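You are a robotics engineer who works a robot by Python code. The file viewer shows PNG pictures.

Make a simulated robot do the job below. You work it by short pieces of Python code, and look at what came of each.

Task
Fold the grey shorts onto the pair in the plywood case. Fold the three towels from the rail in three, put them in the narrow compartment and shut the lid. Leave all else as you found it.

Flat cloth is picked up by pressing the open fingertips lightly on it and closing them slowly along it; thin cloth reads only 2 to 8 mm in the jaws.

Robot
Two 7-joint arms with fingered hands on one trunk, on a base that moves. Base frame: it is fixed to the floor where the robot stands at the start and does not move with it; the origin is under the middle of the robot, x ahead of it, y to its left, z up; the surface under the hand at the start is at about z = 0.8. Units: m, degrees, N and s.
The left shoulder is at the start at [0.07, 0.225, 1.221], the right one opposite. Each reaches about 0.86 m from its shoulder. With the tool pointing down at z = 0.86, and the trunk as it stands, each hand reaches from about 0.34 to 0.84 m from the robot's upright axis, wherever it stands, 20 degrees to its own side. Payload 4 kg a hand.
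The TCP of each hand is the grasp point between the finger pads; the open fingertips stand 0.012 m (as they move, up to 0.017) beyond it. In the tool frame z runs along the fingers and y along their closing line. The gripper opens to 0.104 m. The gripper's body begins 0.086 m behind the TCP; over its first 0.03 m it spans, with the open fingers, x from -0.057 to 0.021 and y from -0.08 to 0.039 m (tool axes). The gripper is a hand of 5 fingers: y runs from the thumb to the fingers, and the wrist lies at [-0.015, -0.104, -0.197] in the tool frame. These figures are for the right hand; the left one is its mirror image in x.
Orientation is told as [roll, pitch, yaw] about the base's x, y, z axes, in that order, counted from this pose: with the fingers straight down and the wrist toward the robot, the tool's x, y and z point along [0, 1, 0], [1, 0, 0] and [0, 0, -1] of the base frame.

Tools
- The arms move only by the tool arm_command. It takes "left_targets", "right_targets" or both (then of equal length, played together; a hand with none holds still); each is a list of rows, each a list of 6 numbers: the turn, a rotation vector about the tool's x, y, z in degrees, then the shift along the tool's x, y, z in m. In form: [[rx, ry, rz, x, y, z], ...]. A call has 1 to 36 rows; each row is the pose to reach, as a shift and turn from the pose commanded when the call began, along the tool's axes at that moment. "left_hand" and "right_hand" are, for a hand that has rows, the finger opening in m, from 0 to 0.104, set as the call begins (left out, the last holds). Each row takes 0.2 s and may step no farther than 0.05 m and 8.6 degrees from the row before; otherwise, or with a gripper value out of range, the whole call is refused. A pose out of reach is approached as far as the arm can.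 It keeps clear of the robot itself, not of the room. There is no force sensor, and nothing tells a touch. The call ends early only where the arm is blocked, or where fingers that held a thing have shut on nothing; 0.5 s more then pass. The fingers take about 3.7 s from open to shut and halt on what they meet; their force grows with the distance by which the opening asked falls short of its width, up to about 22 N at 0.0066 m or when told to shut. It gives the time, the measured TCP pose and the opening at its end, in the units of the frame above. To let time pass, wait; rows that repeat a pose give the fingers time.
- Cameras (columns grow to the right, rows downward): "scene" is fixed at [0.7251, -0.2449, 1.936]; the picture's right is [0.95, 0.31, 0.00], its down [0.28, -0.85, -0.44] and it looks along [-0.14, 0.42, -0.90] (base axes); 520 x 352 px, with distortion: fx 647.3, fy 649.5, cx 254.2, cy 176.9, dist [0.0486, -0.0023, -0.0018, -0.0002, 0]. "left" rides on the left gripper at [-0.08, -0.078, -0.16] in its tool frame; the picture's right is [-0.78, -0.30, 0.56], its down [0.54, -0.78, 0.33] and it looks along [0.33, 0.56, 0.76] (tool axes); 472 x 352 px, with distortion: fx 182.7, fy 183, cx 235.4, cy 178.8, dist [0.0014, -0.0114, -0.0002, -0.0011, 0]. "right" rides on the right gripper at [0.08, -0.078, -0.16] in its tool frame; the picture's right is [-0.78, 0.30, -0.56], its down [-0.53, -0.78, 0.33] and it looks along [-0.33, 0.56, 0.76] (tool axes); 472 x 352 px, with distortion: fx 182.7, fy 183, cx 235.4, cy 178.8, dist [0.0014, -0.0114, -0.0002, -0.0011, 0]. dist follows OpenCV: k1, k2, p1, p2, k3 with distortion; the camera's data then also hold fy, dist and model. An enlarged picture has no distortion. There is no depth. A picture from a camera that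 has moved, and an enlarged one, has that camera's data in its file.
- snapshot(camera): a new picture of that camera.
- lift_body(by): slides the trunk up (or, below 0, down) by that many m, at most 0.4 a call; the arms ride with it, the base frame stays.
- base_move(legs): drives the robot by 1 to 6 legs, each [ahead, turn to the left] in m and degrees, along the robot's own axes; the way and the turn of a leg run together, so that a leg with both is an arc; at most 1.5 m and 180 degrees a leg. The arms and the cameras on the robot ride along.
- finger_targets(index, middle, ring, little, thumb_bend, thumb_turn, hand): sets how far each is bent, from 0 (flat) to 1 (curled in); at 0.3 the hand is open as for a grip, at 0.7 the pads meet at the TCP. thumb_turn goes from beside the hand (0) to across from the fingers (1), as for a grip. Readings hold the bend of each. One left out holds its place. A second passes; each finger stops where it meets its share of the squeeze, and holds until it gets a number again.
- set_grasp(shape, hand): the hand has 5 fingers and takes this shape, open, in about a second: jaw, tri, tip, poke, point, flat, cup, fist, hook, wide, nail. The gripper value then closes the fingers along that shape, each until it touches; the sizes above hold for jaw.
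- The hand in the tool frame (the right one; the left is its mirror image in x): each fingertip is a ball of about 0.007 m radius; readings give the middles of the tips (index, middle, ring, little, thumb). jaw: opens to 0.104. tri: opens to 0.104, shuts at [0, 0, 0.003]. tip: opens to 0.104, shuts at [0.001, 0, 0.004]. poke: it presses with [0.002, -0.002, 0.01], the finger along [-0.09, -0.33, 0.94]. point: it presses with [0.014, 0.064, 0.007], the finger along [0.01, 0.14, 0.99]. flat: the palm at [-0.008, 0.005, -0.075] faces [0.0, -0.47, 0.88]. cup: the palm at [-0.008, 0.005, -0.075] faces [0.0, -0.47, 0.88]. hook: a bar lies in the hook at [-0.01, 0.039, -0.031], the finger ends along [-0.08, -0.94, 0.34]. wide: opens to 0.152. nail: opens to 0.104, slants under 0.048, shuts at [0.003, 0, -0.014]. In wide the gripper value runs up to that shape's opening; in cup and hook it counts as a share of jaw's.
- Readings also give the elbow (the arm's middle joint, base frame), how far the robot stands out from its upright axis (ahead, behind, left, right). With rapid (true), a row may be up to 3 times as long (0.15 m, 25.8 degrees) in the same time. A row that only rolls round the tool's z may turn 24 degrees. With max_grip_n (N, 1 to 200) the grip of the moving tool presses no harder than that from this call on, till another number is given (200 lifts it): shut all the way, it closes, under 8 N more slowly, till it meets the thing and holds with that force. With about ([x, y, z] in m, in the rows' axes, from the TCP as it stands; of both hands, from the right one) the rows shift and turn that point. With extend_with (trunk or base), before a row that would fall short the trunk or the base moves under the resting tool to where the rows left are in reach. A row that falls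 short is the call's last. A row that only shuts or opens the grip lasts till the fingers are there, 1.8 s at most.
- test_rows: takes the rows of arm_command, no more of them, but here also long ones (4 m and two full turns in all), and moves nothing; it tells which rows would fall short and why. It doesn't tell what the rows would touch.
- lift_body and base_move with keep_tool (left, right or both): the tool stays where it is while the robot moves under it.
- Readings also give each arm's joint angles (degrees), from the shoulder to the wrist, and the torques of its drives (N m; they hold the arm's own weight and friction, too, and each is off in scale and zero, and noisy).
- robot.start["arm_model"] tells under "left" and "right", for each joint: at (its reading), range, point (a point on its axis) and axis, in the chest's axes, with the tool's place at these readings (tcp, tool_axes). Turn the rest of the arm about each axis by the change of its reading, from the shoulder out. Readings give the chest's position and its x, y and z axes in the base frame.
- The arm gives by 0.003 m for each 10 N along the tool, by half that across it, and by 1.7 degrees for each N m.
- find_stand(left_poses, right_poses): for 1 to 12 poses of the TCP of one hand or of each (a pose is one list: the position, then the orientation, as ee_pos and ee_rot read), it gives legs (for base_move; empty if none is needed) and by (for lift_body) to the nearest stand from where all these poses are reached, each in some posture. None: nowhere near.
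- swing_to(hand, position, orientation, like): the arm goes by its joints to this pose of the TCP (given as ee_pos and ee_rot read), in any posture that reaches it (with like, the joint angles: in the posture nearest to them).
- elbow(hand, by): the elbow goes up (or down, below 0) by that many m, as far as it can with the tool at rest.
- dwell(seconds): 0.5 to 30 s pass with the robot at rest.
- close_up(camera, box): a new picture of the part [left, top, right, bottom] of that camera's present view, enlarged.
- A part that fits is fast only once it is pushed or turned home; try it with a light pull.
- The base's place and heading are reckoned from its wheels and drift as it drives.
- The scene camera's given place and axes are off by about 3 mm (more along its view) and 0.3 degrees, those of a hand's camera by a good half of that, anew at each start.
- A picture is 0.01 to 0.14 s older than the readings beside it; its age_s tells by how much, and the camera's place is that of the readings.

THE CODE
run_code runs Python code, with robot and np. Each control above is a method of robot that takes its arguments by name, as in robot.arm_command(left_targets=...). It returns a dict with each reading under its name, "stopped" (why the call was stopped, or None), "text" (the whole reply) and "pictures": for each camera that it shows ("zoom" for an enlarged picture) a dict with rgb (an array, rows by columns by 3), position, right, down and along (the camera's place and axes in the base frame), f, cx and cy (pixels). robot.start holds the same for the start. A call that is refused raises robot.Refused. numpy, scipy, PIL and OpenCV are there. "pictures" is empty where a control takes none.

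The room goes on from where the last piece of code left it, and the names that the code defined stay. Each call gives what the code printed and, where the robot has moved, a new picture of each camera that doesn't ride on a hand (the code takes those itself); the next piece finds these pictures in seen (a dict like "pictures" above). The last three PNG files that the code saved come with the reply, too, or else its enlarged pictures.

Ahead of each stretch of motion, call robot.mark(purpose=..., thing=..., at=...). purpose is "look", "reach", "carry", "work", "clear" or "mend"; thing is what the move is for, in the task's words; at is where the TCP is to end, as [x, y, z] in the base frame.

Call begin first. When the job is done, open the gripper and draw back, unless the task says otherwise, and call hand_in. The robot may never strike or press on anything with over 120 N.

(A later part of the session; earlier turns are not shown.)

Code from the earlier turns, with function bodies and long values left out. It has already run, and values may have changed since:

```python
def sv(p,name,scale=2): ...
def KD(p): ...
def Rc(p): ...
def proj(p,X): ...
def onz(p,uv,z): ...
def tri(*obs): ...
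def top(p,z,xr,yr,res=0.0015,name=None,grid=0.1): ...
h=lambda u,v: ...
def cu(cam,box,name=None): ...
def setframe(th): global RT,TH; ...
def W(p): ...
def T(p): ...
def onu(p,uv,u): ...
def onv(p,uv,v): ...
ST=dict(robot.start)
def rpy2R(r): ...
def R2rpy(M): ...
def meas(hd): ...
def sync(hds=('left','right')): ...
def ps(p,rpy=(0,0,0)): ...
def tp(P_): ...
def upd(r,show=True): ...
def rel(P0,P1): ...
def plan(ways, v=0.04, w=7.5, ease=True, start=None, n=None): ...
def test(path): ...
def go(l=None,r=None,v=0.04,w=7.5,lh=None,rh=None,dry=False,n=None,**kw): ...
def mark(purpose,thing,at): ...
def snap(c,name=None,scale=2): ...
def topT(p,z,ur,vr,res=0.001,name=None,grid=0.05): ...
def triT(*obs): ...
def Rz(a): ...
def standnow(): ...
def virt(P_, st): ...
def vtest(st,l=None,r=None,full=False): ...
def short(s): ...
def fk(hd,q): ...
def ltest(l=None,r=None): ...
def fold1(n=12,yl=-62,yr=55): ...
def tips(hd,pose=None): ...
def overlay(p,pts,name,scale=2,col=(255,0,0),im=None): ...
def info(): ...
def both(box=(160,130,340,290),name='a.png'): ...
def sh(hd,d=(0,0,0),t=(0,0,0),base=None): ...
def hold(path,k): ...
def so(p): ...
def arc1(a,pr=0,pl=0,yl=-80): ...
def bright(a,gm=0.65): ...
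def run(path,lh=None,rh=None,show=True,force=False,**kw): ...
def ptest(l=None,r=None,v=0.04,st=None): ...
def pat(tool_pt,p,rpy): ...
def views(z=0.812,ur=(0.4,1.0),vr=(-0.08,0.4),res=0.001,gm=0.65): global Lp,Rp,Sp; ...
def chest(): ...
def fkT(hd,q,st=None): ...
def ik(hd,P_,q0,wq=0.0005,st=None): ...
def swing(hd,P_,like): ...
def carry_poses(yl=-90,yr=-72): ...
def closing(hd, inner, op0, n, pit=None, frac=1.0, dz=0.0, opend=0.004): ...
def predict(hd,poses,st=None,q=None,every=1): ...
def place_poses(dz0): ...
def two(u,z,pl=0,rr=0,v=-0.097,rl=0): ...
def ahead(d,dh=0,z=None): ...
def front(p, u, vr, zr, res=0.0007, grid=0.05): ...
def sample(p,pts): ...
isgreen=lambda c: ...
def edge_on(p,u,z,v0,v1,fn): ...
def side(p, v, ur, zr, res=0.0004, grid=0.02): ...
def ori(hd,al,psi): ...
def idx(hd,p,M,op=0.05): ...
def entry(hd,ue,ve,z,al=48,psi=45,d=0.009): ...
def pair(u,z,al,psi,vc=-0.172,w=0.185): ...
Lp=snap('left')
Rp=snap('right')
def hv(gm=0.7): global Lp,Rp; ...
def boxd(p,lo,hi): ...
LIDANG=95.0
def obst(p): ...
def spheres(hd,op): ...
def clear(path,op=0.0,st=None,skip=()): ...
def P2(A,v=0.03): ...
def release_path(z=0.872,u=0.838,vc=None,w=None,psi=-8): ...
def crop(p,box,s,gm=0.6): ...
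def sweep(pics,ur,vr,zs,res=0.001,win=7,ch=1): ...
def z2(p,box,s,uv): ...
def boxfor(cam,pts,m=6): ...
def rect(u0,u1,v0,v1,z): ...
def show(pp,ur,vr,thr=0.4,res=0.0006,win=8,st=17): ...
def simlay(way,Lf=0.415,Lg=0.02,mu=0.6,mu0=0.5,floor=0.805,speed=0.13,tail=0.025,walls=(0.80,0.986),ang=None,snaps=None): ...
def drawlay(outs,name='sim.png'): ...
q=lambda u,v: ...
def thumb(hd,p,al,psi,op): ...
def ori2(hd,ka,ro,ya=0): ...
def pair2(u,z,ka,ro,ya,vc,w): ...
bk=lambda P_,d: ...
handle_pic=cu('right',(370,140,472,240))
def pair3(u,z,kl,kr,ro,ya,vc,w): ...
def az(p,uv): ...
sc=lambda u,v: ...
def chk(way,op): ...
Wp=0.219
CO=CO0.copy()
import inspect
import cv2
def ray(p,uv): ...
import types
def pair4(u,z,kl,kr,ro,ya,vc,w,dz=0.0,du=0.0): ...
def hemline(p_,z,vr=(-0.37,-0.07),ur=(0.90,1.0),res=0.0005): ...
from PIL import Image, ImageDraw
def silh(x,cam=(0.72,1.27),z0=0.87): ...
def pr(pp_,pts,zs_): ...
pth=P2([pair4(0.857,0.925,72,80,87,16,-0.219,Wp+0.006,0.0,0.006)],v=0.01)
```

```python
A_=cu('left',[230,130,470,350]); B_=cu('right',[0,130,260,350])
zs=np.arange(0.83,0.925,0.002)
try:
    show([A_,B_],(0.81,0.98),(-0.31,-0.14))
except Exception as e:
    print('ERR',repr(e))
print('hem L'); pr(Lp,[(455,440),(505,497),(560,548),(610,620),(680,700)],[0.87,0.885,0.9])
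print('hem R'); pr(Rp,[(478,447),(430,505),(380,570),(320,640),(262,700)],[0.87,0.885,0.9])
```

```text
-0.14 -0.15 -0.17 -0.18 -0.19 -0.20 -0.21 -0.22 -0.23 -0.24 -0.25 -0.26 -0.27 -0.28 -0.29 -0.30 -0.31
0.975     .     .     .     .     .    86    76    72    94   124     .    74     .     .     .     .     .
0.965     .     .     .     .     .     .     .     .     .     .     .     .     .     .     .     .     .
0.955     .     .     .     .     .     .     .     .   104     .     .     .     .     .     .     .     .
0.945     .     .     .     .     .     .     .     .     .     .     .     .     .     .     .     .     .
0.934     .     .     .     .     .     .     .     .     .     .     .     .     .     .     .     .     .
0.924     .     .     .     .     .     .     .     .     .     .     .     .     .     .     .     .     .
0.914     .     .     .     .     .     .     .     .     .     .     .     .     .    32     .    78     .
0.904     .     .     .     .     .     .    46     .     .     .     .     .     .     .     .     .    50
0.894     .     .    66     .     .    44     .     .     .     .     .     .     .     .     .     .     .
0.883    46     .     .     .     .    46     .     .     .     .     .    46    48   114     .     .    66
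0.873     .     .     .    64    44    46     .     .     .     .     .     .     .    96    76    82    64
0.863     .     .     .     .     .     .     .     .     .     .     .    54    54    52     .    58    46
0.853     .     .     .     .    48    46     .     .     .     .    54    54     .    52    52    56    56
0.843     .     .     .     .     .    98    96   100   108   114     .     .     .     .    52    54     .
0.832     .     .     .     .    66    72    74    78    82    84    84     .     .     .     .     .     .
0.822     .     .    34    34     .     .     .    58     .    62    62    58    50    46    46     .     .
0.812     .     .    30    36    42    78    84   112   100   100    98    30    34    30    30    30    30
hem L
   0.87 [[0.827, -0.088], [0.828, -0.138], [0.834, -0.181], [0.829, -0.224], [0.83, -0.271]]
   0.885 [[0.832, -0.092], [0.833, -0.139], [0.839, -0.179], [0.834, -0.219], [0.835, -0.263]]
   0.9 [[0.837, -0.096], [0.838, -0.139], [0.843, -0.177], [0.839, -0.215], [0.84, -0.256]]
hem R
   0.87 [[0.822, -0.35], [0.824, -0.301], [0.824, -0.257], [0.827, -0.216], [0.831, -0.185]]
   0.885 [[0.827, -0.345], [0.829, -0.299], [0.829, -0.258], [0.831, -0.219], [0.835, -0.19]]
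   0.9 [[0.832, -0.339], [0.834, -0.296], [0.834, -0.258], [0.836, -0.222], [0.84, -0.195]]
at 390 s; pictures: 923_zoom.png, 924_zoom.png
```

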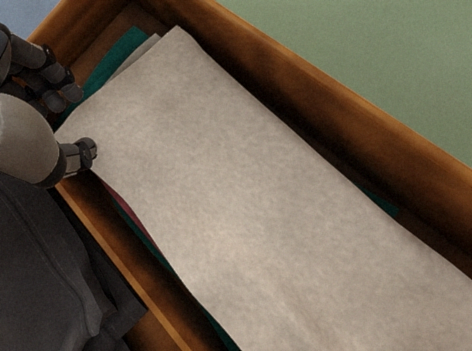

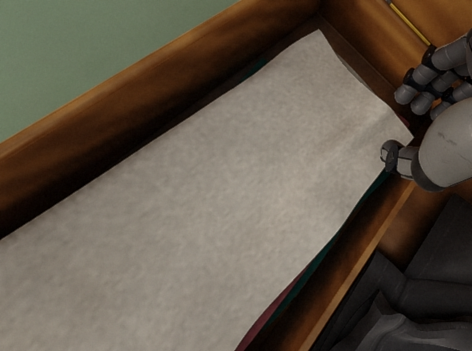

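```python
print(type(handle_pic), np.round(T(handle_pic['position']),3), np.round(RT.T@handle_pic['along'],2), handle_pic['f'])
im=bright(handle_pic['rgb'],0.7); im=im if isinstance(im,Image.Image) else Image.fromarray(im)
im.resize((im.size[0]*2,im.size[1]*2),Image.BICUBIC).save('a.png')
pics={}
for k,v_ in list(globals().items()):
    if isinstance(v_,dict) and 'rgb' in v_ and 'position' in v_: pics[k]=v_
    elif isinstance(v_,(list,tuple)):
        for i,w_ in enumerate(v_):
            if isinstance(w_,dict) and 'rgb' in w_: pics[f'{k}[{i}]']=w_
    elif isinstance(v_,dict):
        for i,w_ in v_.items():
            if isinstance(w_,dict) and 'rgb' in w_: pics[f'{k}[{i}]']=w_
def proj(p_,Pt):
    K=np.array([[p_['f'],0,p_['cx']],[0,p_.get('fy',None) or p_['f'],p_['cy']],[0,0,1.]]); D=np.zeros(5) if p_.get('dist',None) is None else np.array(p_['dist'],float)
    c=(np.array([W(x) for x in np.atleast_2d(Pt)])-p_['position'])@np.array([p_['right'],p_['down'],p_['along']]).T
    uv_,_=cv2.projectPoints(c,np.zeros(3),np.zeros(3),K,D); return uv_.reshape(-1,2),c[:,2]
for k,p_ in pics.items():
    uv_,dep=proj(p_,[0.73,-0.47,1.32]); H_,W_=p_['rgb'].shape[:2]
    if dep[0]>0 and 0<uv_[0,0]<W_ and 0<uv_[0,1]<H_: print(k,np.round(T(p_['position']),2),np.round(uv_[0]),round(p_['f']))
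print(LIDANG,CO)
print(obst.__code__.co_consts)
print({k:(v if np.size(v)<5 else '...') for k,v in ST.items() if k not in('pictures','text')})
```

```text
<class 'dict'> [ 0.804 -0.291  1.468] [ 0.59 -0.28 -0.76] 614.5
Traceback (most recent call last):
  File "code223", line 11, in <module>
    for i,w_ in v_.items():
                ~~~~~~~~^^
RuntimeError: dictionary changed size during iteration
at 390 s; pictures: a.png
```

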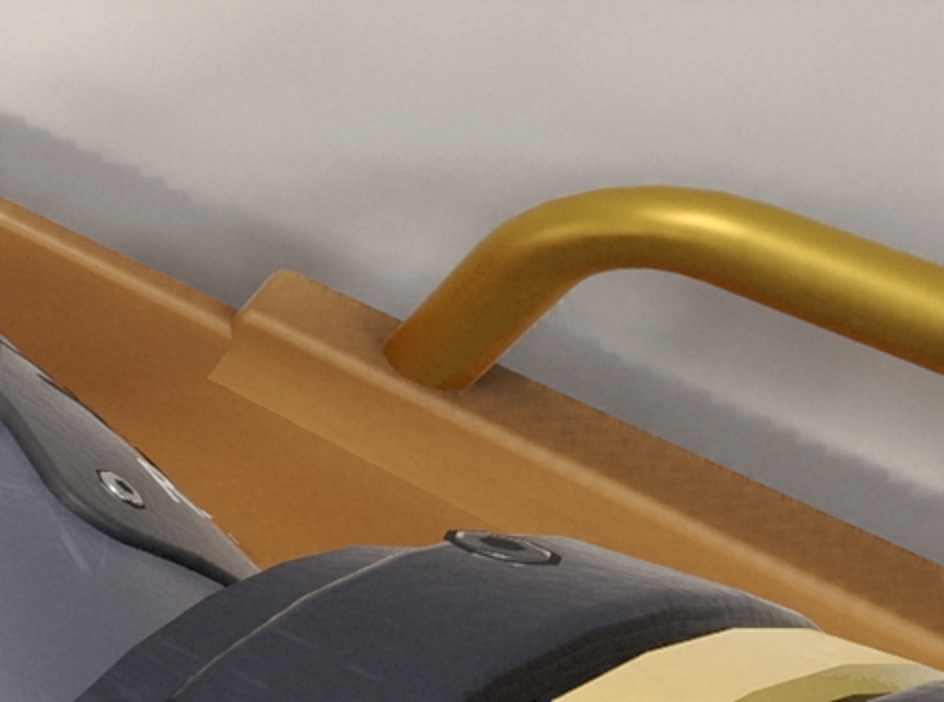

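```python
PICS=[]
for k,v_ in list(globals().items()):
    if k in('pics','PICS','v_','w_'): continue
    if isinstance(v_,dict) and 'rgb' in v_ and 'position' in v_: PICS.append((k,v_))
    elif isinstance(v_,(list,tuple)):
        for i,w_ in enumerate(v_):
            if isinstance(w_,dict) and 'rgb' in w_: PICS.append((f'{k}[{i}]',w_))
    elif isinstance(v_,dict):
        for i,w_ in list(v_.items()):
            if isinstance(w_,dict) and 'rgb' in w_: PICS.append((f'{k}[{i}]',w_))
for i,w_ in robot.start['pictures'].items(): PICS.append((f'start[{i}]',w_))
def proj(p_,Pt):
    K=np.array([[p_['f'],0,p_['cx']],[0,p_.get('fy',None) or p_['f'],p_['cy']],[0,0,1.]]); D=np.zeros(5) if p_.get('dist',None) is None else np.array(p_['dist'],float)
    c=(np.array([W(x) for x in np.atleast_2d(Pt)])-p_['position'])@np.array([p_['right'],p_['down'],p_['along']]).T
    uv_,_=cv2.projectPoints(c,np.zeros(3),np.zeros(3),K,D); return uv_.reshape(-1,2),c[:,2]
for k,p_ in PICS:
    uv_,dep=proj(p_,[0.73,-0.47,1.32]); H_,W_=p_['rgb'].shape[:2]
    if dep[0]>0 and 0<uv_[0,0]<W_ and 0<uv_[0,1]<H_: print(k,np.round(T(p_['position']),2),np.round(uv_[0]),round(p_['f']))
print(LIDANG,CO)
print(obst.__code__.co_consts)
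print({k:(v if np.size(v)<5 else '...') for k,v in ST.items() if k not in('pictures','text')})
print(ST.get('text','')[:2500])
```

```text
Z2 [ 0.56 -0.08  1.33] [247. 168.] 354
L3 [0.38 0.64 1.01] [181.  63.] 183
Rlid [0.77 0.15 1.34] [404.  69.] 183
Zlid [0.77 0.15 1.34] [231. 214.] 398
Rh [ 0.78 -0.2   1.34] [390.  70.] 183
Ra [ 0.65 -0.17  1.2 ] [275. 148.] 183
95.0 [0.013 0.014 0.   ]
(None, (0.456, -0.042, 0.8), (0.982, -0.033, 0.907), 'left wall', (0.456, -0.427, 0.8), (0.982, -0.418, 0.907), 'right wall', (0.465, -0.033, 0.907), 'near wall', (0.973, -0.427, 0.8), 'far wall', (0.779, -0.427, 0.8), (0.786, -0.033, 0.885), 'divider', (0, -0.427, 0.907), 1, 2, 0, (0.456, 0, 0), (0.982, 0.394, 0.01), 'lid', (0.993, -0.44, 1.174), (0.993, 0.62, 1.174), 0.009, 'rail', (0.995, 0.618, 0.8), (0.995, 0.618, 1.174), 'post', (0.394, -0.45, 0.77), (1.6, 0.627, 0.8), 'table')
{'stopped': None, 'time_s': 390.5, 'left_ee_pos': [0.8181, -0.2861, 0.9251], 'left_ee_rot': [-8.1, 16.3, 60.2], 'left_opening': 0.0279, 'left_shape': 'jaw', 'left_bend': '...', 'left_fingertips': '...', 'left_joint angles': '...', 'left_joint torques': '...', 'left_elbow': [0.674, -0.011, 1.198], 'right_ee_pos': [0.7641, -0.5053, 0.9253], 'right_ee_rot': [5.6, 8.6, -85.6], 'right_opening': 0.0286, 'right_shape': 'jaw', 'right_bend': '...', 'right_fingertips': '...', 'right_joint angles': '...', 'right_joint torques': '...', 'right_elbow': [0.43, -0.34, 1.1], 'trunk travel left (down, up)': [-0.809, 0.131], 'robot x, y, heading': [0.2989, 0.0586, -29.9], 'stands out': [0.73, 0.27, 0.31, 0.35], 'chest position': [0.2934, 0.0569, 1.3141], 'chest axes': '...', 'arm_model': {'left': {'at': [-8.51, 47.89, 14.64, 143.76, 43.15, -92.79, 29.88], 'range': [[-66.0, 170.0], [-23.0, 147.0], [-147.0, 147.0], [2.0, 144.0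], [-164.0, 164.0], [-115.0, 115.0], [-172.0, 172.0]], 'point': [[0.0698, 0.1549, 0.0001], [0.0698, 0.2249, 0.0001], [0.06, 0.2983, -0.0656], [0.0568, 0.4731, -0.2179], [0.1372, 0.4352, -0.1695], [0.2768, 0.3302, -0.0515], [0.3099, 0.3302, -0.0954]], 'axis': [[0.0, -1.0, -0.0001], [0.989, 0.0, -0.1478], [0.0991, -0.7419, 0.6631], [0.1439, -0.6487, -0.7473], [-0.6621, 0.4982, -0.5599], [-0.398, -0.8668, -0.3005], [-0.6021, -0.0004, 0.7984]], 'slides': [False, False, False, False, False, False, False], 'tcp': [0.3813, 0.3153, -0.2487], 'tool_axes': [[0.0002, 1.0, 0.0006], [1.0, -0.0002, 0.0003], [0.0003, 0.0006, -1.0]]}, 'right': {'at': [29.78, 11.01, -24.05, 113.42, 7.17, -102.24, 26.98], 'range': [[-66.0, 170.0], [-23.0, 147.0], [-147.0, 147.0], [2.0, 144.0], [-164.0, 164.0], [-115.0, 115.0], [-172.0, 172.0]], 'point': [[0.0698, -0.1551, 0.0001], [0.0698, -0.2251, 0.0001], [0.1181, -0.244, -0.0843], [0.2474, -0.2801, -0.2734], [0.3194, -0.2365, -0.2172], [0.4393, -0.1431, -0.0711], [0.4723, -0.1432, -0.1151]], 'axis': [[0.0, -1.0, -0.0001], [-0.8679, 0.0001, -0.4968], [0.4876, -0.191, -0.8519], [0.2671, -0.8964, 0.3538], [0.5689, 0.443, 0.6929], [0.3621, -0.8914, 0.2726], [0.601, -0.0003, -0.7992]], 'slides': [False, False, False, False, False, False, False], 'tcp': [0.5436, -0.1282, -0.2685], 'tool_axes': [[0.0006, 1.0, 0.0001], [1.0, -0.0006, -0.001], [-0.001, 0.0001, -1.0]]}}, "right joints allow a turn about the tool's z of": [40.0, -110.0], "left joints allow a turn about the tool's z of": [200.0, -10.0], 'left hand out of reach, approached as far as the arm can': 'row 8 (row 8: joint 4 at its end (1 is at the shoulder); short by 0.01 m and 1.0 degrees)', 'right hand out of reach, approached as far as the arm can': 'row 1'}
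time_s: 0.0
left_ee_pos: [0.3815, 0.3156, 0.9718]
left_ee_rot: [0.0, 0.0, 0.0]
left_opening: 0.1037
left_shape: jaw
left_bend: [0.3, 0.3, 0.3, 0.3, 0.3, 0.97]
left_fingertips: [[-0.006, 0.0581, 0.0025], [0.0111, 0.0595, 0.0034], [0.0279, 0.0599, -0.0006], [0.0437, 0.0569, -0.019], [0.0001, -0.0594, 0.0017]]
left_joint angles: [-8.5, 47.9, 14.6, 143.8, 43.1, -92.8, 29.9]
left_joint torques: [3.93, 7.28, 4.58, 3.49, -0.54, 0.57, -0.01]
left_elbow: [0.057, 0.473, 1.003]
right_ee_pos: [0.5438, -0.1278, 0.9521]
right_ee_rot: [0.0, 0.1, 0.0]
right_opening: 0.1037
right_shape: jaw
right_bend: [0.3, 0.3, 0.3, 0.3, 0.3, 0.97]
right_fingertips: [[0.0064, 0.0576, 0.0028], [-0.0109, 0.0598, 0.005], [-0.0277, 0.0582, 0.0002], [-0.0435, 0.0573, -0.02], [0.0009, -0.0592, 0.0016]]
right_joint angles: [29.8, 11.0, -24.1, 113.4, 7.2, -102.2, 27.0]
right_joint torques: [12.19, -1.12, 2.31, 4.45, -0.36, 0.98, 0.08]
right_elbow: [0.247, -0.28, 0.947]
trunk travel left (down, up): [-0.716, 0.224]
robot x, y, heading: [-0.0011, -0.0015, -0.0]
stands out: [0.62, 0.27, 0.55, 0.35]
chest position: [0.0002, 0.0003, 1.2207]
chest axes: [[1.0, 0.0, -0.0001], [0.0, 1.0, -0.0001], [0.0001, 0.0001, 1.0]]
at 390 s; pictures: none, as the robot has not moved
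```

```python
PD=dict(PICS)
def asim(p_,g=0.7):
    im=bright(p_['rgb'],g); return im if isinstance(im,Image.Image) else Image.fromarray(im)
def save2(p_,name): 
    im=asim(p_); im.resize((im.size[0]*2,im.size[1]*2),Image.BICUBIC).save(name)
save2(PD['Z2'],'a.png'); save2(PD['Zlid'],'b.png'); save2(PD['Ra'],'c.png')
for k in ['Z2','Zlid','Ra','Rh']: print(k,np.round(T(PD[k]['position']),3),PD[k]['rgb'].shape)
```

```text
Z2 [ 0.562 -0.079  1.33 ] (351, 472, 3)
Zlid [0.768 0.146 1.337] (351, 472, 3)
Ra [ 0.653 -0.174  1.198] (352, 472, 3)
Rh [ 0.776 -0.205  1.335] (352, 472, 3)
at 390 s; pictures: a.png, b.png, c.png
```

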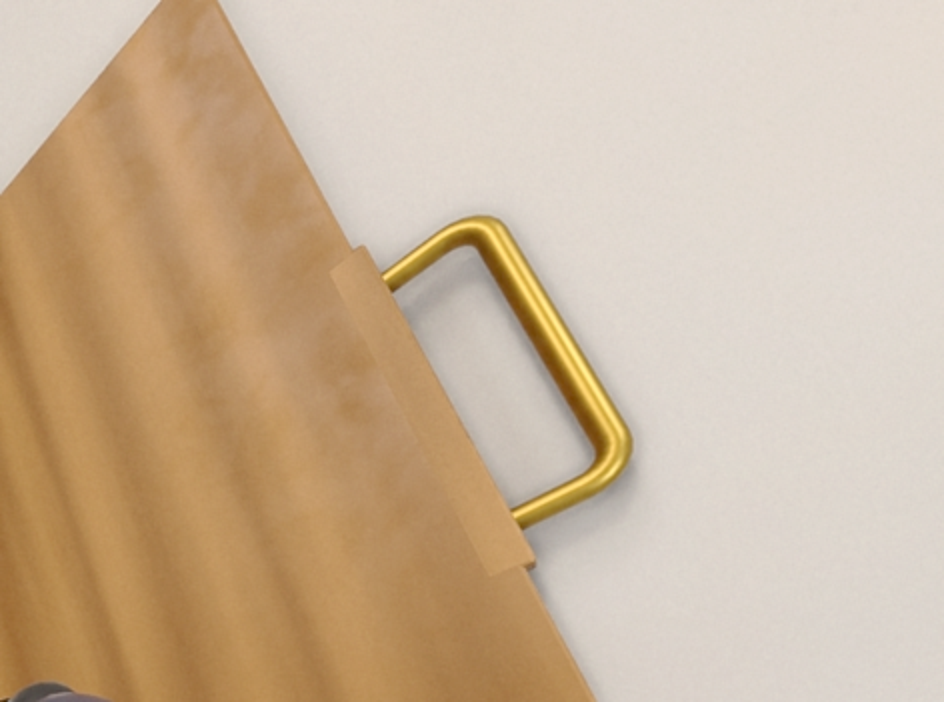

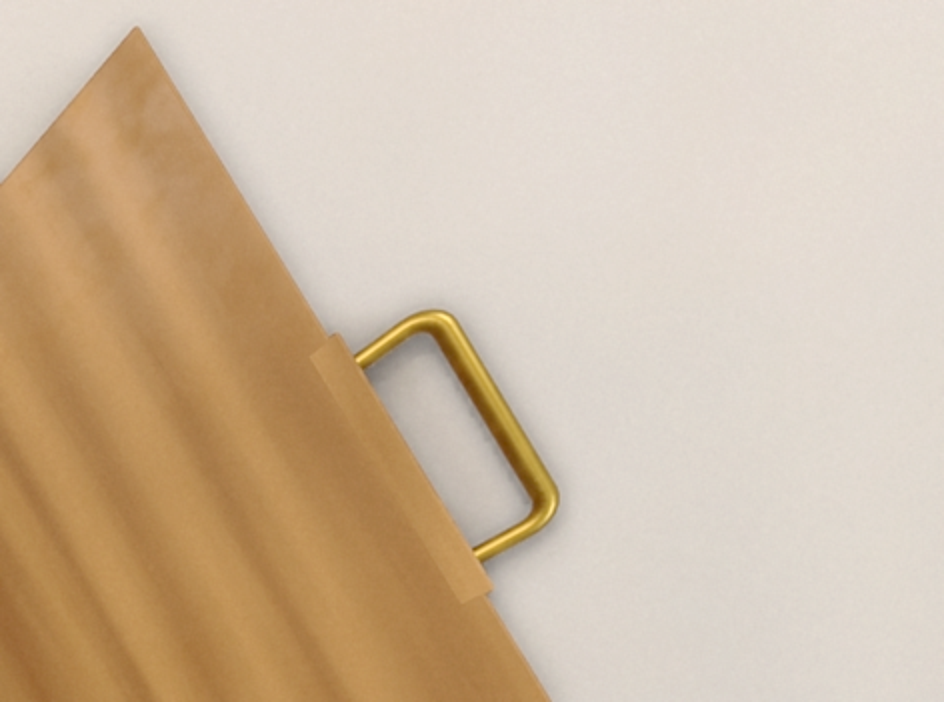

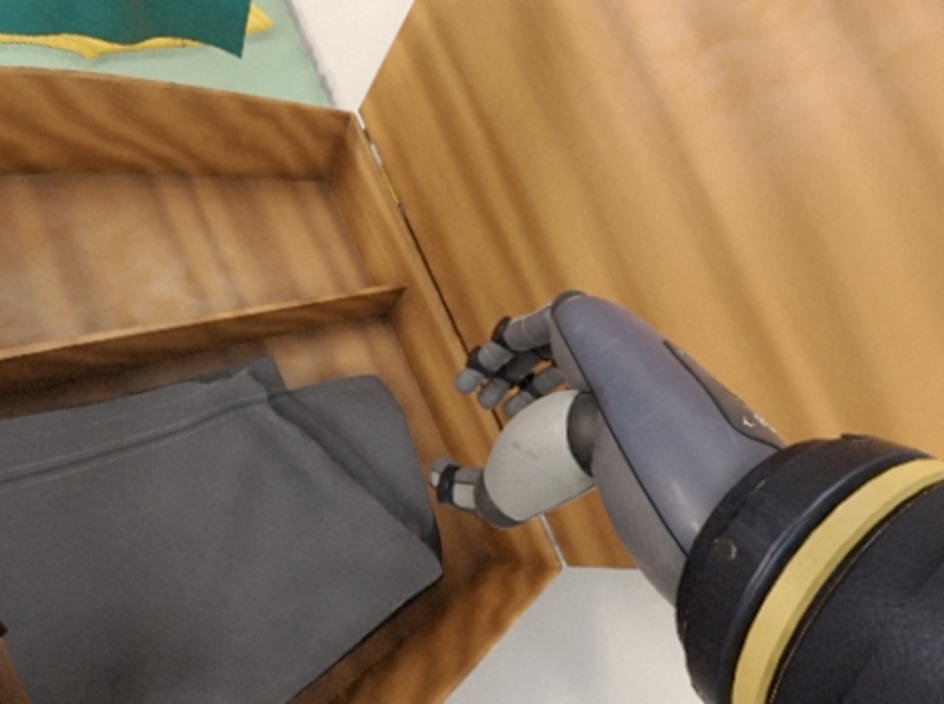

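```python
Z2_,Zl_=PD['Z2'],PD['Zlid']
pts={'far bend':[(Z2_,h(481,229)),(Zl_,h(437,320)),(handle_pic,h(625,222))],
     'near bend':[(Z2_,h(615,458)),(Zl_,h(546,505))],
     'far foot':[(Z2_,h(385,283)),(Zl_,h(357,363)),(handle_pic,h(432,360))],
     'near foot':[(Z2_,h(517,520)),(Zl_,h(477,556))],
     'block far inner':[(Z2_,h(331,270)),(Zl_,h(310,357)),(handle_pic,h(210,378))],
     'block near inner':[(Z2_,h(491,576)),(Zl_,h(462,603))],
     'block far top':[(Z2_,h(362,246)),(Zl_,h(337,333)),(handle_pic,h(245,312))]}
for k,o in pts.items():
    print(k,triT(*o[:2]), triT(*o) if len(o)>2 else '')
for v_ in (-0.445,-0.455,-0.465):
    print(v_,'hp bend',np.round(T(onv(handle_pic,h(625,222),v_)[0]),3) if True else '', 'bar',np.round(T(onv(handle_pic,h(940,318),v_)[0]),3),'foot',np.round(T(onv(handle_pic,h(432,360),v_)[0]),3))
```

```text
far bend (array([ 0.7832, -0.4906,  1.3313]), [array([[ 89.3, 152.1]]), array([[50.8, 82.1]])]) (array([ 0.7819, -0.4743,  1.3291]), [array([[ 83.7, 149.2]]), array([[48.3, 83.4]]), array([[1201.1, -155.2]])])
near bend (array([ 0.67  , -0.4962,  1.3309]), [array([[ 80.6, 137.3]]), array([[40.7, 65.3]])]) 
far foot (array([ 0.7896, -0.4872,  1.2991]), [array([[ 92.3, 137.8]]), array([[56.4, 74. ]])]) (array([ 0.7873, -0.4706,  1.2984]), [array([[ 88.3, 135.2]]), array([[55.3, 75.3]]), array([[ 952. , -117.9]])])
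near foot (array([ 0.664 , -0.4899,  1.2998]), [array([[ 83.3, 123.7]]), array([[44.4, 57.9]])]) 
block far inner (array([ 0.8072, -0.4773,  1.2861]), [array([[ 94.9, 135.9]]), array([[60.5, 72.5]])]) (array([ 0.8048, -0.4607,  1.2859]), [array([[ 91. , 132.9]]), array([[59.5, 73.5]]), array([[ 826.4, -114.2]])])
block near inner (array([ 0.6455, -0.4819,  1.2858]), [array([[ 83.5, 117.1]]), array([[44.6, 52.8]])]) 
block far top (array([ 0.8088, -0.4815,  1.2988]), [array([[ 94.5, 140.8]]), array([[58.5, 76.8]])]) (array([ 0.8063, -0.4643,  1.2981]), [array([[ 90.3, 137.7]]), array([[57.3, 78. ]]), array([[ 876.2, -124.7]])])
-0.445 hp bend [ 0.865 -0.268  1.345] bar [ 0.845 -0.273  1.348] foot [ 0.868 -0.268  1.317]
-0.455 hp bend [ 0.867 -0.278  1.337] bar [ 0.845 -0.283  1.34 ] foot [ 0.87  -0.278  1.307]
-0.465 hp bend [ 0.868 -0.288  1.329] bar [ 0.845 -0.293  1.332] foot [ 0.871 -0.288  1.298]
at 390 s; pictures: none, as the robot has not moved
```

```python
def proj(p_,P_):
    K=np.array([[p_['f'],0,p_['cx']],[0,p_.get('fy',None) or p_['f'],p_['cy']],[0,0,1.]]); D=np.zeros(5) if p_.get('dist',None) is None else np.array(p_['dist'],float)
    c=(np.atleast_2d(np.array(P_,float))-p_['position'])@np.array([p_['right'],p_['down'],p_['along']]).T
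    uv_,_=cv2.projectPoints(c,np.zeros(3),np.zeros(3),K,D); return uv_.reshape(-1,2)
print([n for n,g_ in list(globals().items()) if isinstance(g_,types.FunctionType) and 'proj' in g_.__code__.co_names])
print(triT(*pts['far bend']))
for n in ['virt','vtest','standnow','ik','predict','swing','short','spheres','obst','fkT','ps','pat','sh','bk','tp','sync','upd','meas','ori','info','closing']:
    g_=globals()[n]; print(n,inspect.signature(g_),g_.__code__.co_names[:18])
H1=cu('right',[175,80,275,180],'a.png'); Rrel=Rp; Lrel=Lp
print(np.round(T(H1['position']),3))
```

```text
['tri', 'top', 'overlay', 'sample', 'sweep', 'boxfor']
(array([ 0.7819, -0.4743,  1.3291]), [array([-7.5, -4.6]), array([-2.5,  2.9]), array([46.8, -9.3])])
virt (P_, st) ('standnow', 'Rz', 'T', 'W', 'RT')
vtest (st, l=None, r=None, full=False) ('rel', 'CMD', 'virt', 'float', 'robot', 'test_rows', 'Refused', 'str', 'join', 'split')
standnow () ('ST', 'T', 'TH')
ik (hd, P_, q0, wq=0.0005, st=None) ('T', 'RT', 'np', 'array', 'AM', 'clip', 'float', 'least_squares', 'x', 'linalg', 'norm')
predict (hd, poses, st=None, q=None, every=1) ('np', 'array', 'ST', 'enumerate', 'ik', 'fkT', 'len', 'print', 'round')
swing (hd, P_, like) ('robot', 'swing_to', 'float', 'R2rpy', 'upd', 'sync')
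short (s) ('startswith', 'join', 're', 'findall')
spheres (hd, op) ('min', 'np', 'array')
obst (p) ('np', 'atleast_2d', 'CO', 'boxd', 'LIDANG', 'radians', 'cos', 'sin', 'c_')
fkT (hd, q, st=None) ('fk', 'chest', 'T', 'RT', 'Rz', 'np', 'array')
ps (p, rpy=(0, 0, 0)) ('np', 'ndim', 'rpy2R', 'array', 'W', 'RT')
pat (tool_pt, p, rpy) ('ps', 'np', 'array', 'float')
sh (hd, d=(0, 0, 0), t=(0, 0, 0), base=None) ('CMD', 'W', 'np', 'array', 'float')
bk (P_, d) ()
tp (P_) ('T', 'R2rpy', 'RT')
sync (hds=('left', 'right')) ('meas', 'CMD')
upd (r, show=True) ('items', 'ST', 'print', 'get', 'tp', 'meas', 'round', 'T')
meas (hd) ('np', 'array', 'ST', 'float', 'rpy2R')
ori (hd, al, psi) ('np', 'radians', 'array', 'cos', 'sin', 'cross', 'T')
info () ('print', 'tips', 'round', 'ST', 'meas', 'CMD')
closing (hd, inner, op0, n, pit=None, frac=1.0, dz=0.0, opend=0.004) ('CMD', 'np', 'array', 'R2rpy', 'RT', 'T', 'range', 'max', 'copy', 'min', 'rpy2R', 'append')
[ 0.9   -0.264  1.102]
at 390 s; pictures: a.png
```

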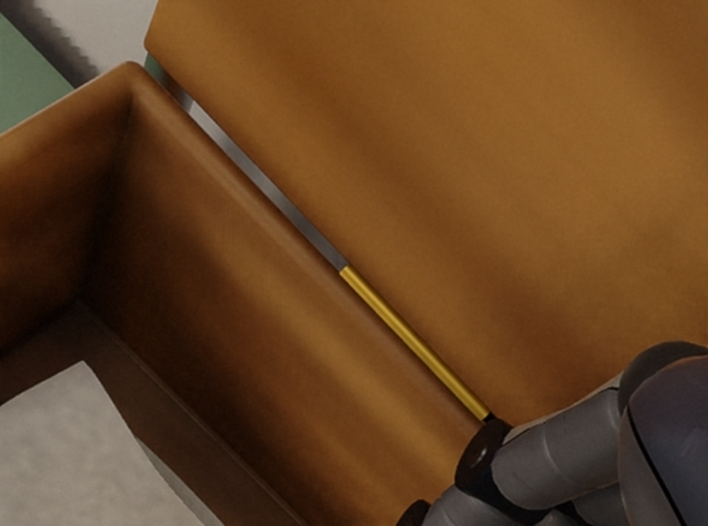

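```python
print(standnow())
HV,HZ=-0.415,0.909      # hinge axis
RB=0.427; A0=96.8; A1=1.5; UB=0.722
def lori(ga,ta):
    g_,t_=np.radians([ga,ta])
    y=np.array([0,-np.cos(g_),np.sin(g_)]); z=np.array([np.sin(t_),-np.sin(g_)*np.cos(t_),-np.cos(g_)*np.cos(t_)])
    return np.c_[np.cross(y,z),y,z]
def lidpose(an,ga,ta,dep=0.004,ub=None,rb=None):
    M=lori(ga,ta); rb=RB if rb is None else rb
    bar=np.array([UB if ub is None else ub,HV+rb*np.cos(np.radians(an)),HZ+rb*np.sin(np.radians(an))])
    return ps(bar+dep*M[:,2],M)
def arc(ta,g0=35,g1=52,n=8): return [lidpose(A0+(A1-A0)*s_,g0+(g1-g0)*s_,ta) for s_ in np.linspace(0,1,n)]
sn=standnow()
for hd_ in (-17.7,-30,-40):
    for ta in (0,20):
        st=list(sn); st[2]=hd_
        print('heading',hd_,'tau',ta)
        try: predict('left',arc(ta,n=5),st=tuple(st),q=[80,0,-90,60,10,-60,150])
        except Exception as e: print('ERR',repr(e))
```

```text
(np.float64(0.27978407418429607), np.float64(0.120399509271576), np.float64(-17.708610246551324), 1.3141)
heading -17.7 tau 0
   l [ 0.71 -0.43  1.33] elb [0.65 0.08 1.37] wr [ 0.71 -0.22  1.4 ] [102. -23. -90.  40. -60.  18. 159.] e0.501
   l [ 0.72 -0.29  1.31] elb [0.71 0.22 1.43] wr [ 0.74 -0.09  1.4 ] [ 111.    4. -103.   78.  -57.    7.  169.] e0.001
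   l [ 0.72 -0.14  1.23] elb [0.73 0.37 1.39] wr [0.74 0.07 1.3 ] [ 106.   30. -112.  110.  -62.   -8.  162.] e0.001
   l [ 0.72 -0.03  1.09] elb [0.73 0.41 1.35] wr [0.73 0.18 1.14] [ 101.   38. -139.  115.  -90.  -37.  172.] e0.057
   l [0.72 0.01 0.92] elb [0.73 0.37 1.23] wr [0.72 0.23 0.96] [  77.   29. -147.   91. -101.  -60.  172.] e0.098
heading -17.7 tau 20
   l [ 0.72 -0.43  1.33] elb [0.65 0.09 1.38] wr [ 0.67 -0.22  1.4 ] [102. -23. -90.  48.  59. -20.  28.] e0.448
   l [ 0.72 -0.29  1.31] elb [0.73 0.21 1.35] wr [ 0.67 -0.09  1.4 ] [ 96.   3. -82.  89.  38. -36.  43.] e0.001
   l [ 0.72 -0.14  1.23] elb [0.73 0.37 1.24] wr [0.67 0.07 1.3 ] [ 75.  30. -78. 120.  19. -36.  47.] e0.001
   l [ 0.72 -0.03  1.09] elb [0.63 0.49 1.13] wr [0.67 0.18 1.14] [ 37.  47. -65. 124.  -3. -13.  42.] e0.001
   l [0.72 0.01 0.92] elb [0.53 0.48 1.05] wr [0.67 0.22 0.95] [  9.  38. -51.  98.  -4.  20.  22.] e0.001
heading -30 tau 0
   l [ 0.72 -0.47  1.33] elb [0.64 0.01 1.33] wr [ 0.74 -0.27  1.43] [ 91. -22. -47.  30.  73. -41. -21.] e0.007
   l [ 0.72 -0.29  1.31] elb [0.74 0.15 1.21] wr [ 0.74 -0.09  1.4 ] [ 68.   8. -43.  92.  58. -55.   4.] e0.001
   l [ 0.72 -0.14  1.23] elb [0.72 0.33 1.12] wr [0.74 0.07 1.3 ] [ 43.  33. -35. 121.  65. -47.  -1.] e0.000
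   l [ 0.72 -0.03  1.09] elb [0.58 0.43 1.05] wr [0.74 0.18 1.14] [  3.  37. -12. 122.  92. -39. -48.] e0.002
   l [0.72 0.01 0.92] elb [0.48 0.39 1.  ] wr [0.74 0.23 0.96] [-10.  20.  -2.  96. 111. -56. -96.] e0.001
heading -30 tau 20
   l [ 0.72 -0.47  1.33] elb [0.66 0.04 1.39] wr [ 0.67 -0.27  1.43] [104. -15. -90.  46.  62. -29.  25.] e0.005
   l [ 0.72 -0.29  1.31] elb [0.77 0.2  1.34] wr [ 0.67 -0.09  1.4 ] [ 93.  19. -79. 101.  34. -45.  46.] e0.001
   l [ 0.72 -0.14  1.23] elb [0.77 0.36 1.25] wr [0.67 0.07 1.3 ] [ 74.  47. -76. 131.  15. -41.  53.] e0.001
   l [ 0.72 -0.03  1.09] elb [0.65 0.49 1.14] wr [0.67 0.18 1.14] [ 16.  60. -46. 132. -20. -15.  58.] e0.002
   l [0.72 0.01 0.92] elb [0.51 0.47 1.05] wr [0.67 0.22 0.95] [-14.  37. -24. 104. -19.  22.  32.] e0.001
heading -40 tau 0
   l [ 0.72 -0.47  1.33] elb [0.72 0.02 1.32] wr [ 0.74 -0.27  1.43] [ 90.  -0. -63.  54.  72. -39.   1.] e0.004
   l [ 0.72 -0.29  1.31] elb [0.8  0.18 1.25] wr [ 0.74 -0.09  1.4 ] [ 76.  30. -56. 103.  60. -45.  20.] e0.001
   l [ 0.72 -0.14  1.23] elb [0.77 0.37 1.23] wr [0.74 0.07 1.3 ] [ 55.  62. -52. 129.  57. -26.  23.] e0.001
   l [ 0.72 -0.03  1.09] elb [0.72 0.47 1.26] wr [0.74 0.18 1.14] [ 29.  82. -62. 128.  60.  15.   2.] e0.001
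   l [0.72 0.01 0.92] elb [0.71 0.44 1.18] wr [0.74 0.23 0.96] [ 19.  68. -75. 100.  42.  42.   4.] e0.001
heading -40 tau 20
   l [ 0.72 -0.47  1.33] elb [0.61 0.02 1.51] wr [ 0.67 -0.27  1.43] [ 132.  -15. -147.   63.   30.   -7.  119.] e0.005
   l [ 0.72 -0.29  1.31] elb [0.7  0.18 1.55] wr [ 0.67 -0.09  1.4 ] [ 141.   17. -137.  111.    7.  -31.  121.] e0.001
   l [ 0.72 -0.14  1.23] elb [0.76 0.31 1.47] wr [0.67 0.07 1.3 ] [ 136.   45. -147.  139.  -19.  -47.  118.] e0.001
   l [ 0.72 -0.03  1.09] elb [0.76 0.42 1.32] wr [0.67 0.18 1.14] [ 100.   73. -147.  138.  -67.  -47.  119.] e0.001
   l [0.72 0.01 0.92] elb [0.78 0.34 1.22] wr [0.67 0.22 0.95] [  66.   55. -146.  108.  -87.  -76.  137.] e0.001
at 390 s; pictures: none, as the robot has not moved
```

```python
from scipy.spatial.transform import Rotation as Rot, Slerp
TURN=-17.0; TA=15; G0=35; G1=45
def preturn(P_,turn=TURN):
    c=np.array([ST['robot x, y, heading'][0],ST['robot x, y, heading'][1],0]); M=Rot.from_euler('z',-turn,degrees=True).as_matrix()
    return (c+M@(P_[0]-c),M@P_[1])
g=lidpose(A0,G0,TA)
pre=(g[0]-0.10*g[1][:,2]+RT@np.array([0,0.035,-0.01]),g[1])
Lend=preturn(pre)
print('pre',tp(pre),'before turn',tp(Lend))
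def mixo(Ra_,Rb_,s_): return Slerp([0,1],Rot.from_matrix([Ra_,Rb_]))(s_).as_matrix()
L1=ps((0.85,-0.10,0.985),ori2('left',72,84,14))
Lm=ps((0.80,-0.08,1.14),(0,-12,15))
Lm2=(W([0.80,-0.13,1.31]),mixo(Lm[1],Lend[1],0.55))
Rend=ps((0.50,-0.268,0.955),(0,0,-40))
R1=ps((0.84,-0.315,0.98),ori2('right',80,84,16))
Rm=ps((0.70,-0.285,0.985),(3,3,-60)); Rm2=ps((0.57,-0.272,0.97),(0,0,-47))
pth=P2([(L1,R1),(Lm,Rm),(Lm2,Rm2),(Lend,Rend)],v=0.04)
clear(pth,op=0.06)
predict('left',pth['left'],every=4); predict('right',pth['right'],every=4)
print(ltest(pth['left'],pth['right']))
st=list(standnow()); st[2]+=TURN
qq=ik('left',pth['left'][-1],ST['left_joint angles'])
print(qq)
```

```text
pre (array([ 0.6972, -0.3774,  1.399 ]), array([ 15., -35., -90.])) before turn (array([ 0.8245, -0.2336,  1.399 ]), array([ 15., -35., -73.]))
left 23 rows; ik err 0.000; j6 -113..-43; elbow end [0.72 0.24 1.41] {}
right 23 rows; ik err 0.043; j6 -106..-84; elbow end [ 0.13 -0.33  1.1 ] {'hand lid': (0.021, 0, 14)}
   l [ 0.86 -0.1   0.95] elb [0.67 0.15 1.2 ] wr [ 0.8  -0.14  1.16] [ 69. -10. -79.  42.  47. -96. 146.] e0.000
   l [ 0.83 -0.09  1.05] elb [0.7  0.18 1.24] wr [ 0.74 -0.13  1.25] [  77.   -3.  -83.   67.   47. -110.  140.] e0.000
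   l [ 0.8  -0.08  1.1 ] elb [0.72 0.19 1.29] wr [ 0.68 -0.11  1.29] [  85.    0.  -90.   84.   46. -113.  122.] e0.000
   l [ 0.8  -0.09  1.19] elb [0.73 0.23 1.35] wr [ 0.64 -0.07  1.35] [  97.    6.  -90.   98.   44. -106.  103.] e0.000
   l [ 0.8  -0.13  1.3 ] elb [0.72 0.26 1.4 ] wr [ 0.64 -0.03  1.43] [105.  12. -85. 102.  43. -86.  81.] e0.000
   l [ 0.81 -0.2   1.38] elb [0.72 0.26 1.41] wr [ 0.7  -0.04  1.48] [107.  12. -81.  90.  50. -56.  51.] e0.000
   l [ 0.82 -0.23  1.4 ] elb [0.72 0.24 1.41] wr [ 0.73 -0.06  1.5 ] [107.   8. -80.  78.  60. -43.  32.] e0.000
   r [ 0.85 -0.32  0.95] elb [ 0.49 -0.24  1.1 ] wr [ 0.79 -0.26  1.16] [ 45.  11. -22.  65.  -1. -89.  71.] e0.000
   r [ 0.8  -0.3   0.98] elb [ 0.45 -0.26  1.07] wr [ 0.74 -0.24  1.19] [ 37.  15. -23.  87.  -0. -99.  68.] e0.000
   r [ 0.73 -0.29  0.98] elb [ 0.39 -0.27  1.05] wr [ 0.67 -0.22  1.19] [  28.   21.  -23.  104.    1. -104.   65.] e0.000
   r [ 0.66 -0.28  0.98] elb [ 0.32 -0.29  1.04] wr [ 0.58 -0.21  1.18] [  16.   29.  -22.  121.    4. -106.   62.] e0.000
   r [ 0.58 -0.27  0.97] elb [ 0.23 -0.32  1.05] wr [ 0.49 -0.21  1.17] [  -1.   39.  -18.  136.    5. -100.   62.] e0.000
   r [ 0.52 -0.27  0.96] elb [ 0.15 -0.33  1.09] wr [ 0.43 -0.21  1.16] [-18.  46. -10. 143.   6. -89.  63.] e0.000
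   r [ 0.5  -0.27  0.95] elb [ 0.13 -0.33  1.1 ] wr [ 0.41 -0.21  1.15] [-25.  48.  -7. 144.   7. -84.  62.] e0.043
r: rows 22, 23  joint 4 at its end (1 is at the shoulder 0.005
(array([104.8593,   7.9014, -77.2462,  78.3194,  58.2428, -45.4909,  30.8476]), np.float64(0.0018876949685998484))
at 390 s; pictures: scene
```

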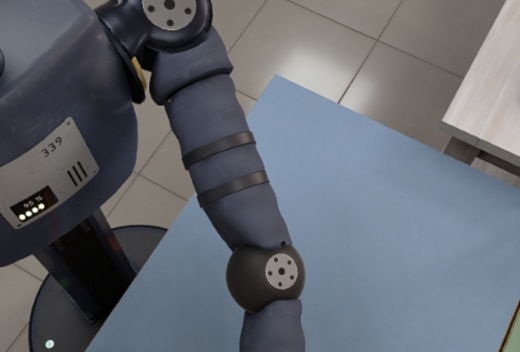

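```python
TURN=-19.0
Lend=preturn(pre,TURN)
Lm2=(W([0.80,-0.12,1.31]),mixo(Lm[1],Lend[1],0.55))
Rend=ps((0.528,-0.275,0.955),(0,3,-42))
Rm2=ps((0.59,-0.276,0.97),(0,3,-48))
pth=P2([(L1,R1),(Lm,Rm),(Lm2,Rm2),(Lend,Rend)],v=0.04)
clear(pth,op=0.06)
print(ltest(pth['left'],pth['right']))
st=list(standnow()); st[2]+=TURN; st=tuple(st)
print('right after turn',tp(preturn(Rend,-TURN)))
for ta,g1 in [(15,45),(5,45),(5,35),(10,30)]:
    print(ta,g1)
    predict('left',[pre]+arc(ta,35,g1,n=7),st=st,q=[105,8,-77,78,58,-45,31])
```

```text
left 23 rows; ik err 0.000; j6 -113..-45; elbow end [0.72 0.26 1.41] {}
right 23 rows; ik err 0.000; j6 -106..-89; elbow end [ 0.16 -0.32  1.08] {'hand lid': (0.021, 0, 14)}
OK
right after turn (array([ 0.3857, -0.3343,  0.955 ]), array([  0.,   3., -61.]))
15 45
   l [ 0.7  -0.38  1.4 ] elb [0.75 0.1  1.4 ] wr [ 0.66 -0.18  1.5 ] [105.  10. -77.  81.  57. -47.  33.] e0.000
   l [ 0.72 -0.47  1.33] elb [0.71 0.03 1.37] wr [ 0.69 -0.27  1.43] [ 98.  -4. -81.  56.  57. -34.  23.] e0.001
   l [ 0.72 -0.35  1.33] elb [0.78 0.14 1.34] wr [ 0.69 -0.15  1.42] [ 94.  18. -77.  92.  45. -44.  37.] e0.001
   l [ 0.72 -0.24  1.29] elb [0.8  0.24 1.31] wr [ 0.69 -0.03  1.38] [ 87.  38. -74. 117.  38. -47.  44.] e0.000
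   l [ 0.72 -0.14  1.23] elb [0.78 0.36 1.27] wr [0.69 0.07 1.31] [ 74.  57. -73. 134.  27. -39.  49.] e0.000
   l [ 0.72 -0.06  1.14] elb [0.73 0.45 1.24] wr [0.69 0.15 1.22] [ 47.  73. -67. 139.  -4. -24.  63.] e0.002
   l [ 0.72 -0.01  1.03] elb [0.7  0.48 1.23] wr [0.69 0.2  1.1 ] [ 26.  76. -70. 130. -74. -22. 118.] e0.005
   l [0.72 0.01 0.92] elb [0.7  0.46 1.18] wr [0.69 0.22 0.98] [  25.   67.  -83.  110. -106.  -35.  144.] e0.001
5 45
   l [ 0.7  -0.38  1.4 ] elb [0.75 0.1  1.4 ] wr [ 0.66 -0.18  1.5 ] [105.  10. -77.  81.  57. -47.  33.] e0.000
   l [ 0.72 -0.47  1.33] elb [0.71 0.03 1.35] wr [ 0.72 -0.27  1.43] [ 95.  -4. -72.  51.  73. -35.   5.] e0.001
   l [ 0.72 -0.35  1.33] elb [0.78 0.14 1.31] wr [ 0.72 -0.15  1.42] [ 89.  18. -68.  88.  59. -42.  24.] e0.001
   l [ 0.72 -0.24  1.29] elb [0.8  0.25 1.28] wr [ 0.72 -0.03  1.38] [ 80.  38. -65. 112.  54. -42.  30.] e0.000
   l [ 0.72 -0.14  1.23] elb [0.78 0.37 1.25] wr [0.72 0.07 1.31] [ 67.  58. -64. 129.  48. -31.  32.] e0.000
   l [ 0.72 -0.06  1.14] elb [0.72 0.46 1.24] wr [0.72 0.15 1.22] [ 40.  73. -57. 134.  31. -12.  36.] e0.001
   l [ 0.72 -0.01  1.03] elb [0.67 0.49 1.2 ] wr [0.72 0.2  1.11] [  2.  71. -37. 125.  29.   6.  21.] e0.002
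   l [0.72 0.01 0.92] elb [0.65 0.48 1.14] wr [0.72 0.22 0.98] [ -1.  62. -46. 106.  21.  22.  17.] e0.000
5 35
   l [ 0.7  -0.38  1.4 ] elb [0.75 0.1  1.4 ] wr [ 0.66 -0.18  1.5 ] [105.  10. -77.  81.  57. -47.  33.] e0.000
   l [ 0.72 -0.47  1.33] elb [0.71 0.03 1.35] wr [ 0.72 -0.27  1.43] [ 95.  -4. -72.  51.  73. -35.   5.] e0.001
   l [ 0.72 -0.35  1.33] elb [0.78 0.14 1.32] wr [ 0.72 -0.15  1.43] [ 90.  18. -70.  87.  61. -43.  23.] e0.001
   l [ 0.72 -0.24  1.29] elb [0.8  0.24 1.29] wr [ 0.72 -0.04  1.39] [ 84.  37. -67. 111.  58. -44.  29.] e0.000
   l [ 0.72 -0.14  1.23] elb [0.78 0.36 1.27] wr [0.72 0.06 1.33] [ 73.  57. -67. 128.  55. -36.  30.] e0.000
   l [ 0.72 -0.06  1.14] elb [0.74 0.45 1.26] wr [0.72 0.14 1.24] [ 57.  73. -70. 134.  43. -19.  30.] e0.001
   l [ 0.72 -0.01  1.03] elb [0.69 0.49 1.22] wr [0.72 0.19 1.14] [ 18.  75. -51. 128.  27.  -4.  28.] e0.003
   l [0.72 0.01 0.92] elb [0.67 0.48 1.17] wr [0.72 0.21 1.02] [  6.  65. -51. 112.  22.   8.  19.] e0.000
10 30
   l [ 0.7  -0.38  1.4 ] elb [0.75 0.1  1.4 ] wr [ 0.66 -0.18  1.5 ] [105.  10. -77.  81.  57. -47.  33.] e0.000
   l [ 0.72 -0.47  1.33] elb [0.71 0.03 1.36] wr [ 0.7  -0.27  1.43] [ 97.  -4. -77.  54.  66. -34.  15.] e0.001
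   l [ 0.72 -0.35  1.33] elb [0.78 0.14 1.34] wr [ 0.7  -0.15  1.43] [ 94.  18. -75.  88.  56. -43.  30.] e0.001
   l [ 0.72 -0.24  1.29] elb [0.8  0.24 1.32] wr [ 0.7  -0.04  1.4 ] [ 89.  37. -73. 112.  53. -46.  35.] e0.000
   l [ 0.72 -0.14  1.23] elb [0.79 0.35 1.29] wr [0.7  0.06 1.34] [ 81.  56. -74. 129.  48. -40.  37.] e0.000
   l [ 0.72 -0.06  1.14] elb [0.74 0.44 1.27] wr [0.7  0.13 1.25] [ 65.  72. -77. 137.  33. -27.  39.] e0.001
   l [ 0.72 -0.01  1.03] elb [0.7  0.48 1.24] wr [0.7  0.18 1.15] [ 31.  76. -64. 132.   2. -13.  52.] e0.003
   l [0.72 0.01 0.92] elb [0.66 0.48 1.16] wr [0.7  0.2  1.04] [  2.  64. -46. 117. -10.  -3.  46.] e0.001
at 390 s; pictures: scene
```

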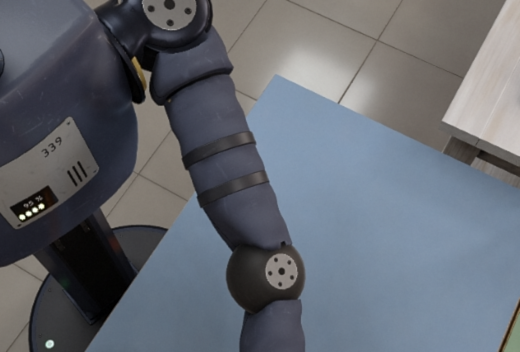

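```python
mark('reach','lid handle',T(Lend[0]))
r=run(pth,lh=0.036,rh=0.07)
hv()
```

```text
t 396.2 stopped None base [0.2989, 0.0586, -29.9] chest z 1.3139
  left [ 0.8359 -0.2162  1.3976] [ 15.2 -35.2 -71. ] open 0.0347 q [111.8, 11.3, -87.5, 80.5, 61.0, -40.1, 38.2] elb [0.71 0.26 1.44]
  right [ 0.5279 -0.2762  0.9551] [ -0.    2.8 -41.9] open 0.0694 q [-14.9, 45.4, -9.1, 140.0, 11.4, -90.3, 59.8] elb [ 0.16 -0.33  1.08]
at 396 s; pictures: scene, left.png, right.png
```

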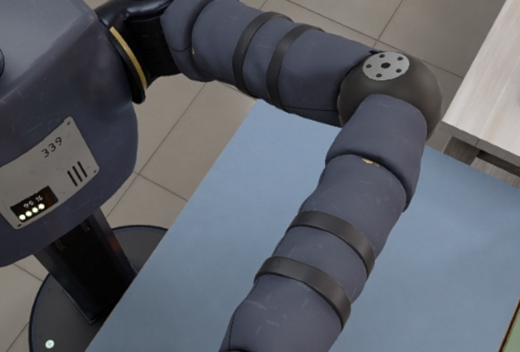

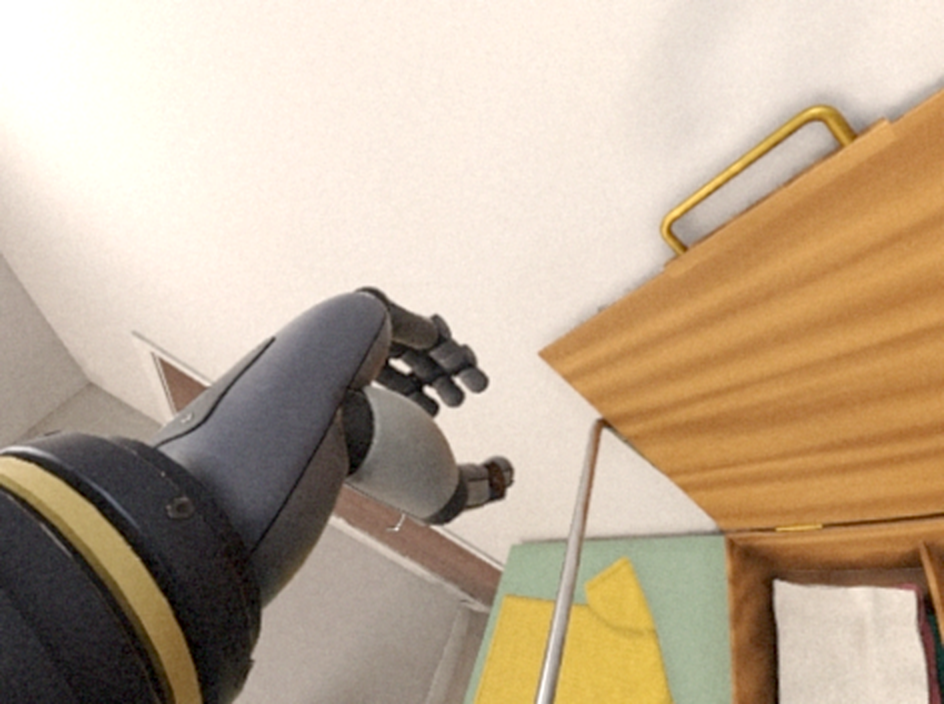

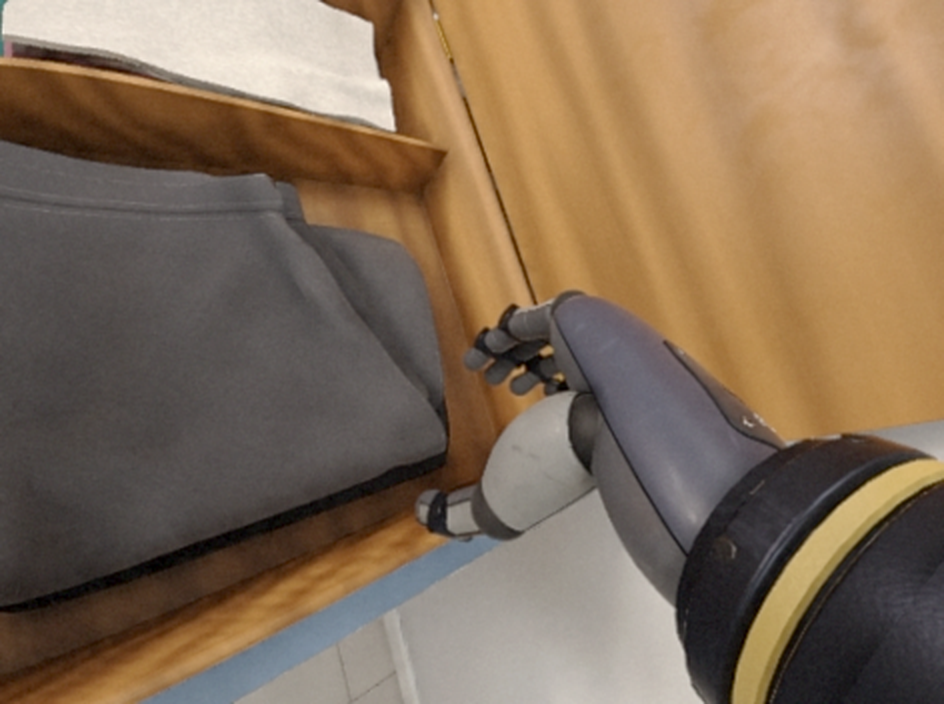

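```python
HA=cu('left',[315,35,465,147],'a.png')
HB=cu('left',[345,245,472,350],'b.png')
HC=cu('right',[0,0,260,110],'c.png')
Lw,Rw=Lp,Rp
print(HA['rgb'].shape,HB['rgb'].shape,HC['rgb'].shape,np.round(T(Lp['position']),3),np.round(T(Rp['position']),3))
```

```text
(351, 472, 3) (351, 472, 3) (351, 472, 3) [ 0.677 -0.121  1.462] [ 0.529 -0.17   1.119]
at 396 s; pictures: a.png, b.png, c.png
```

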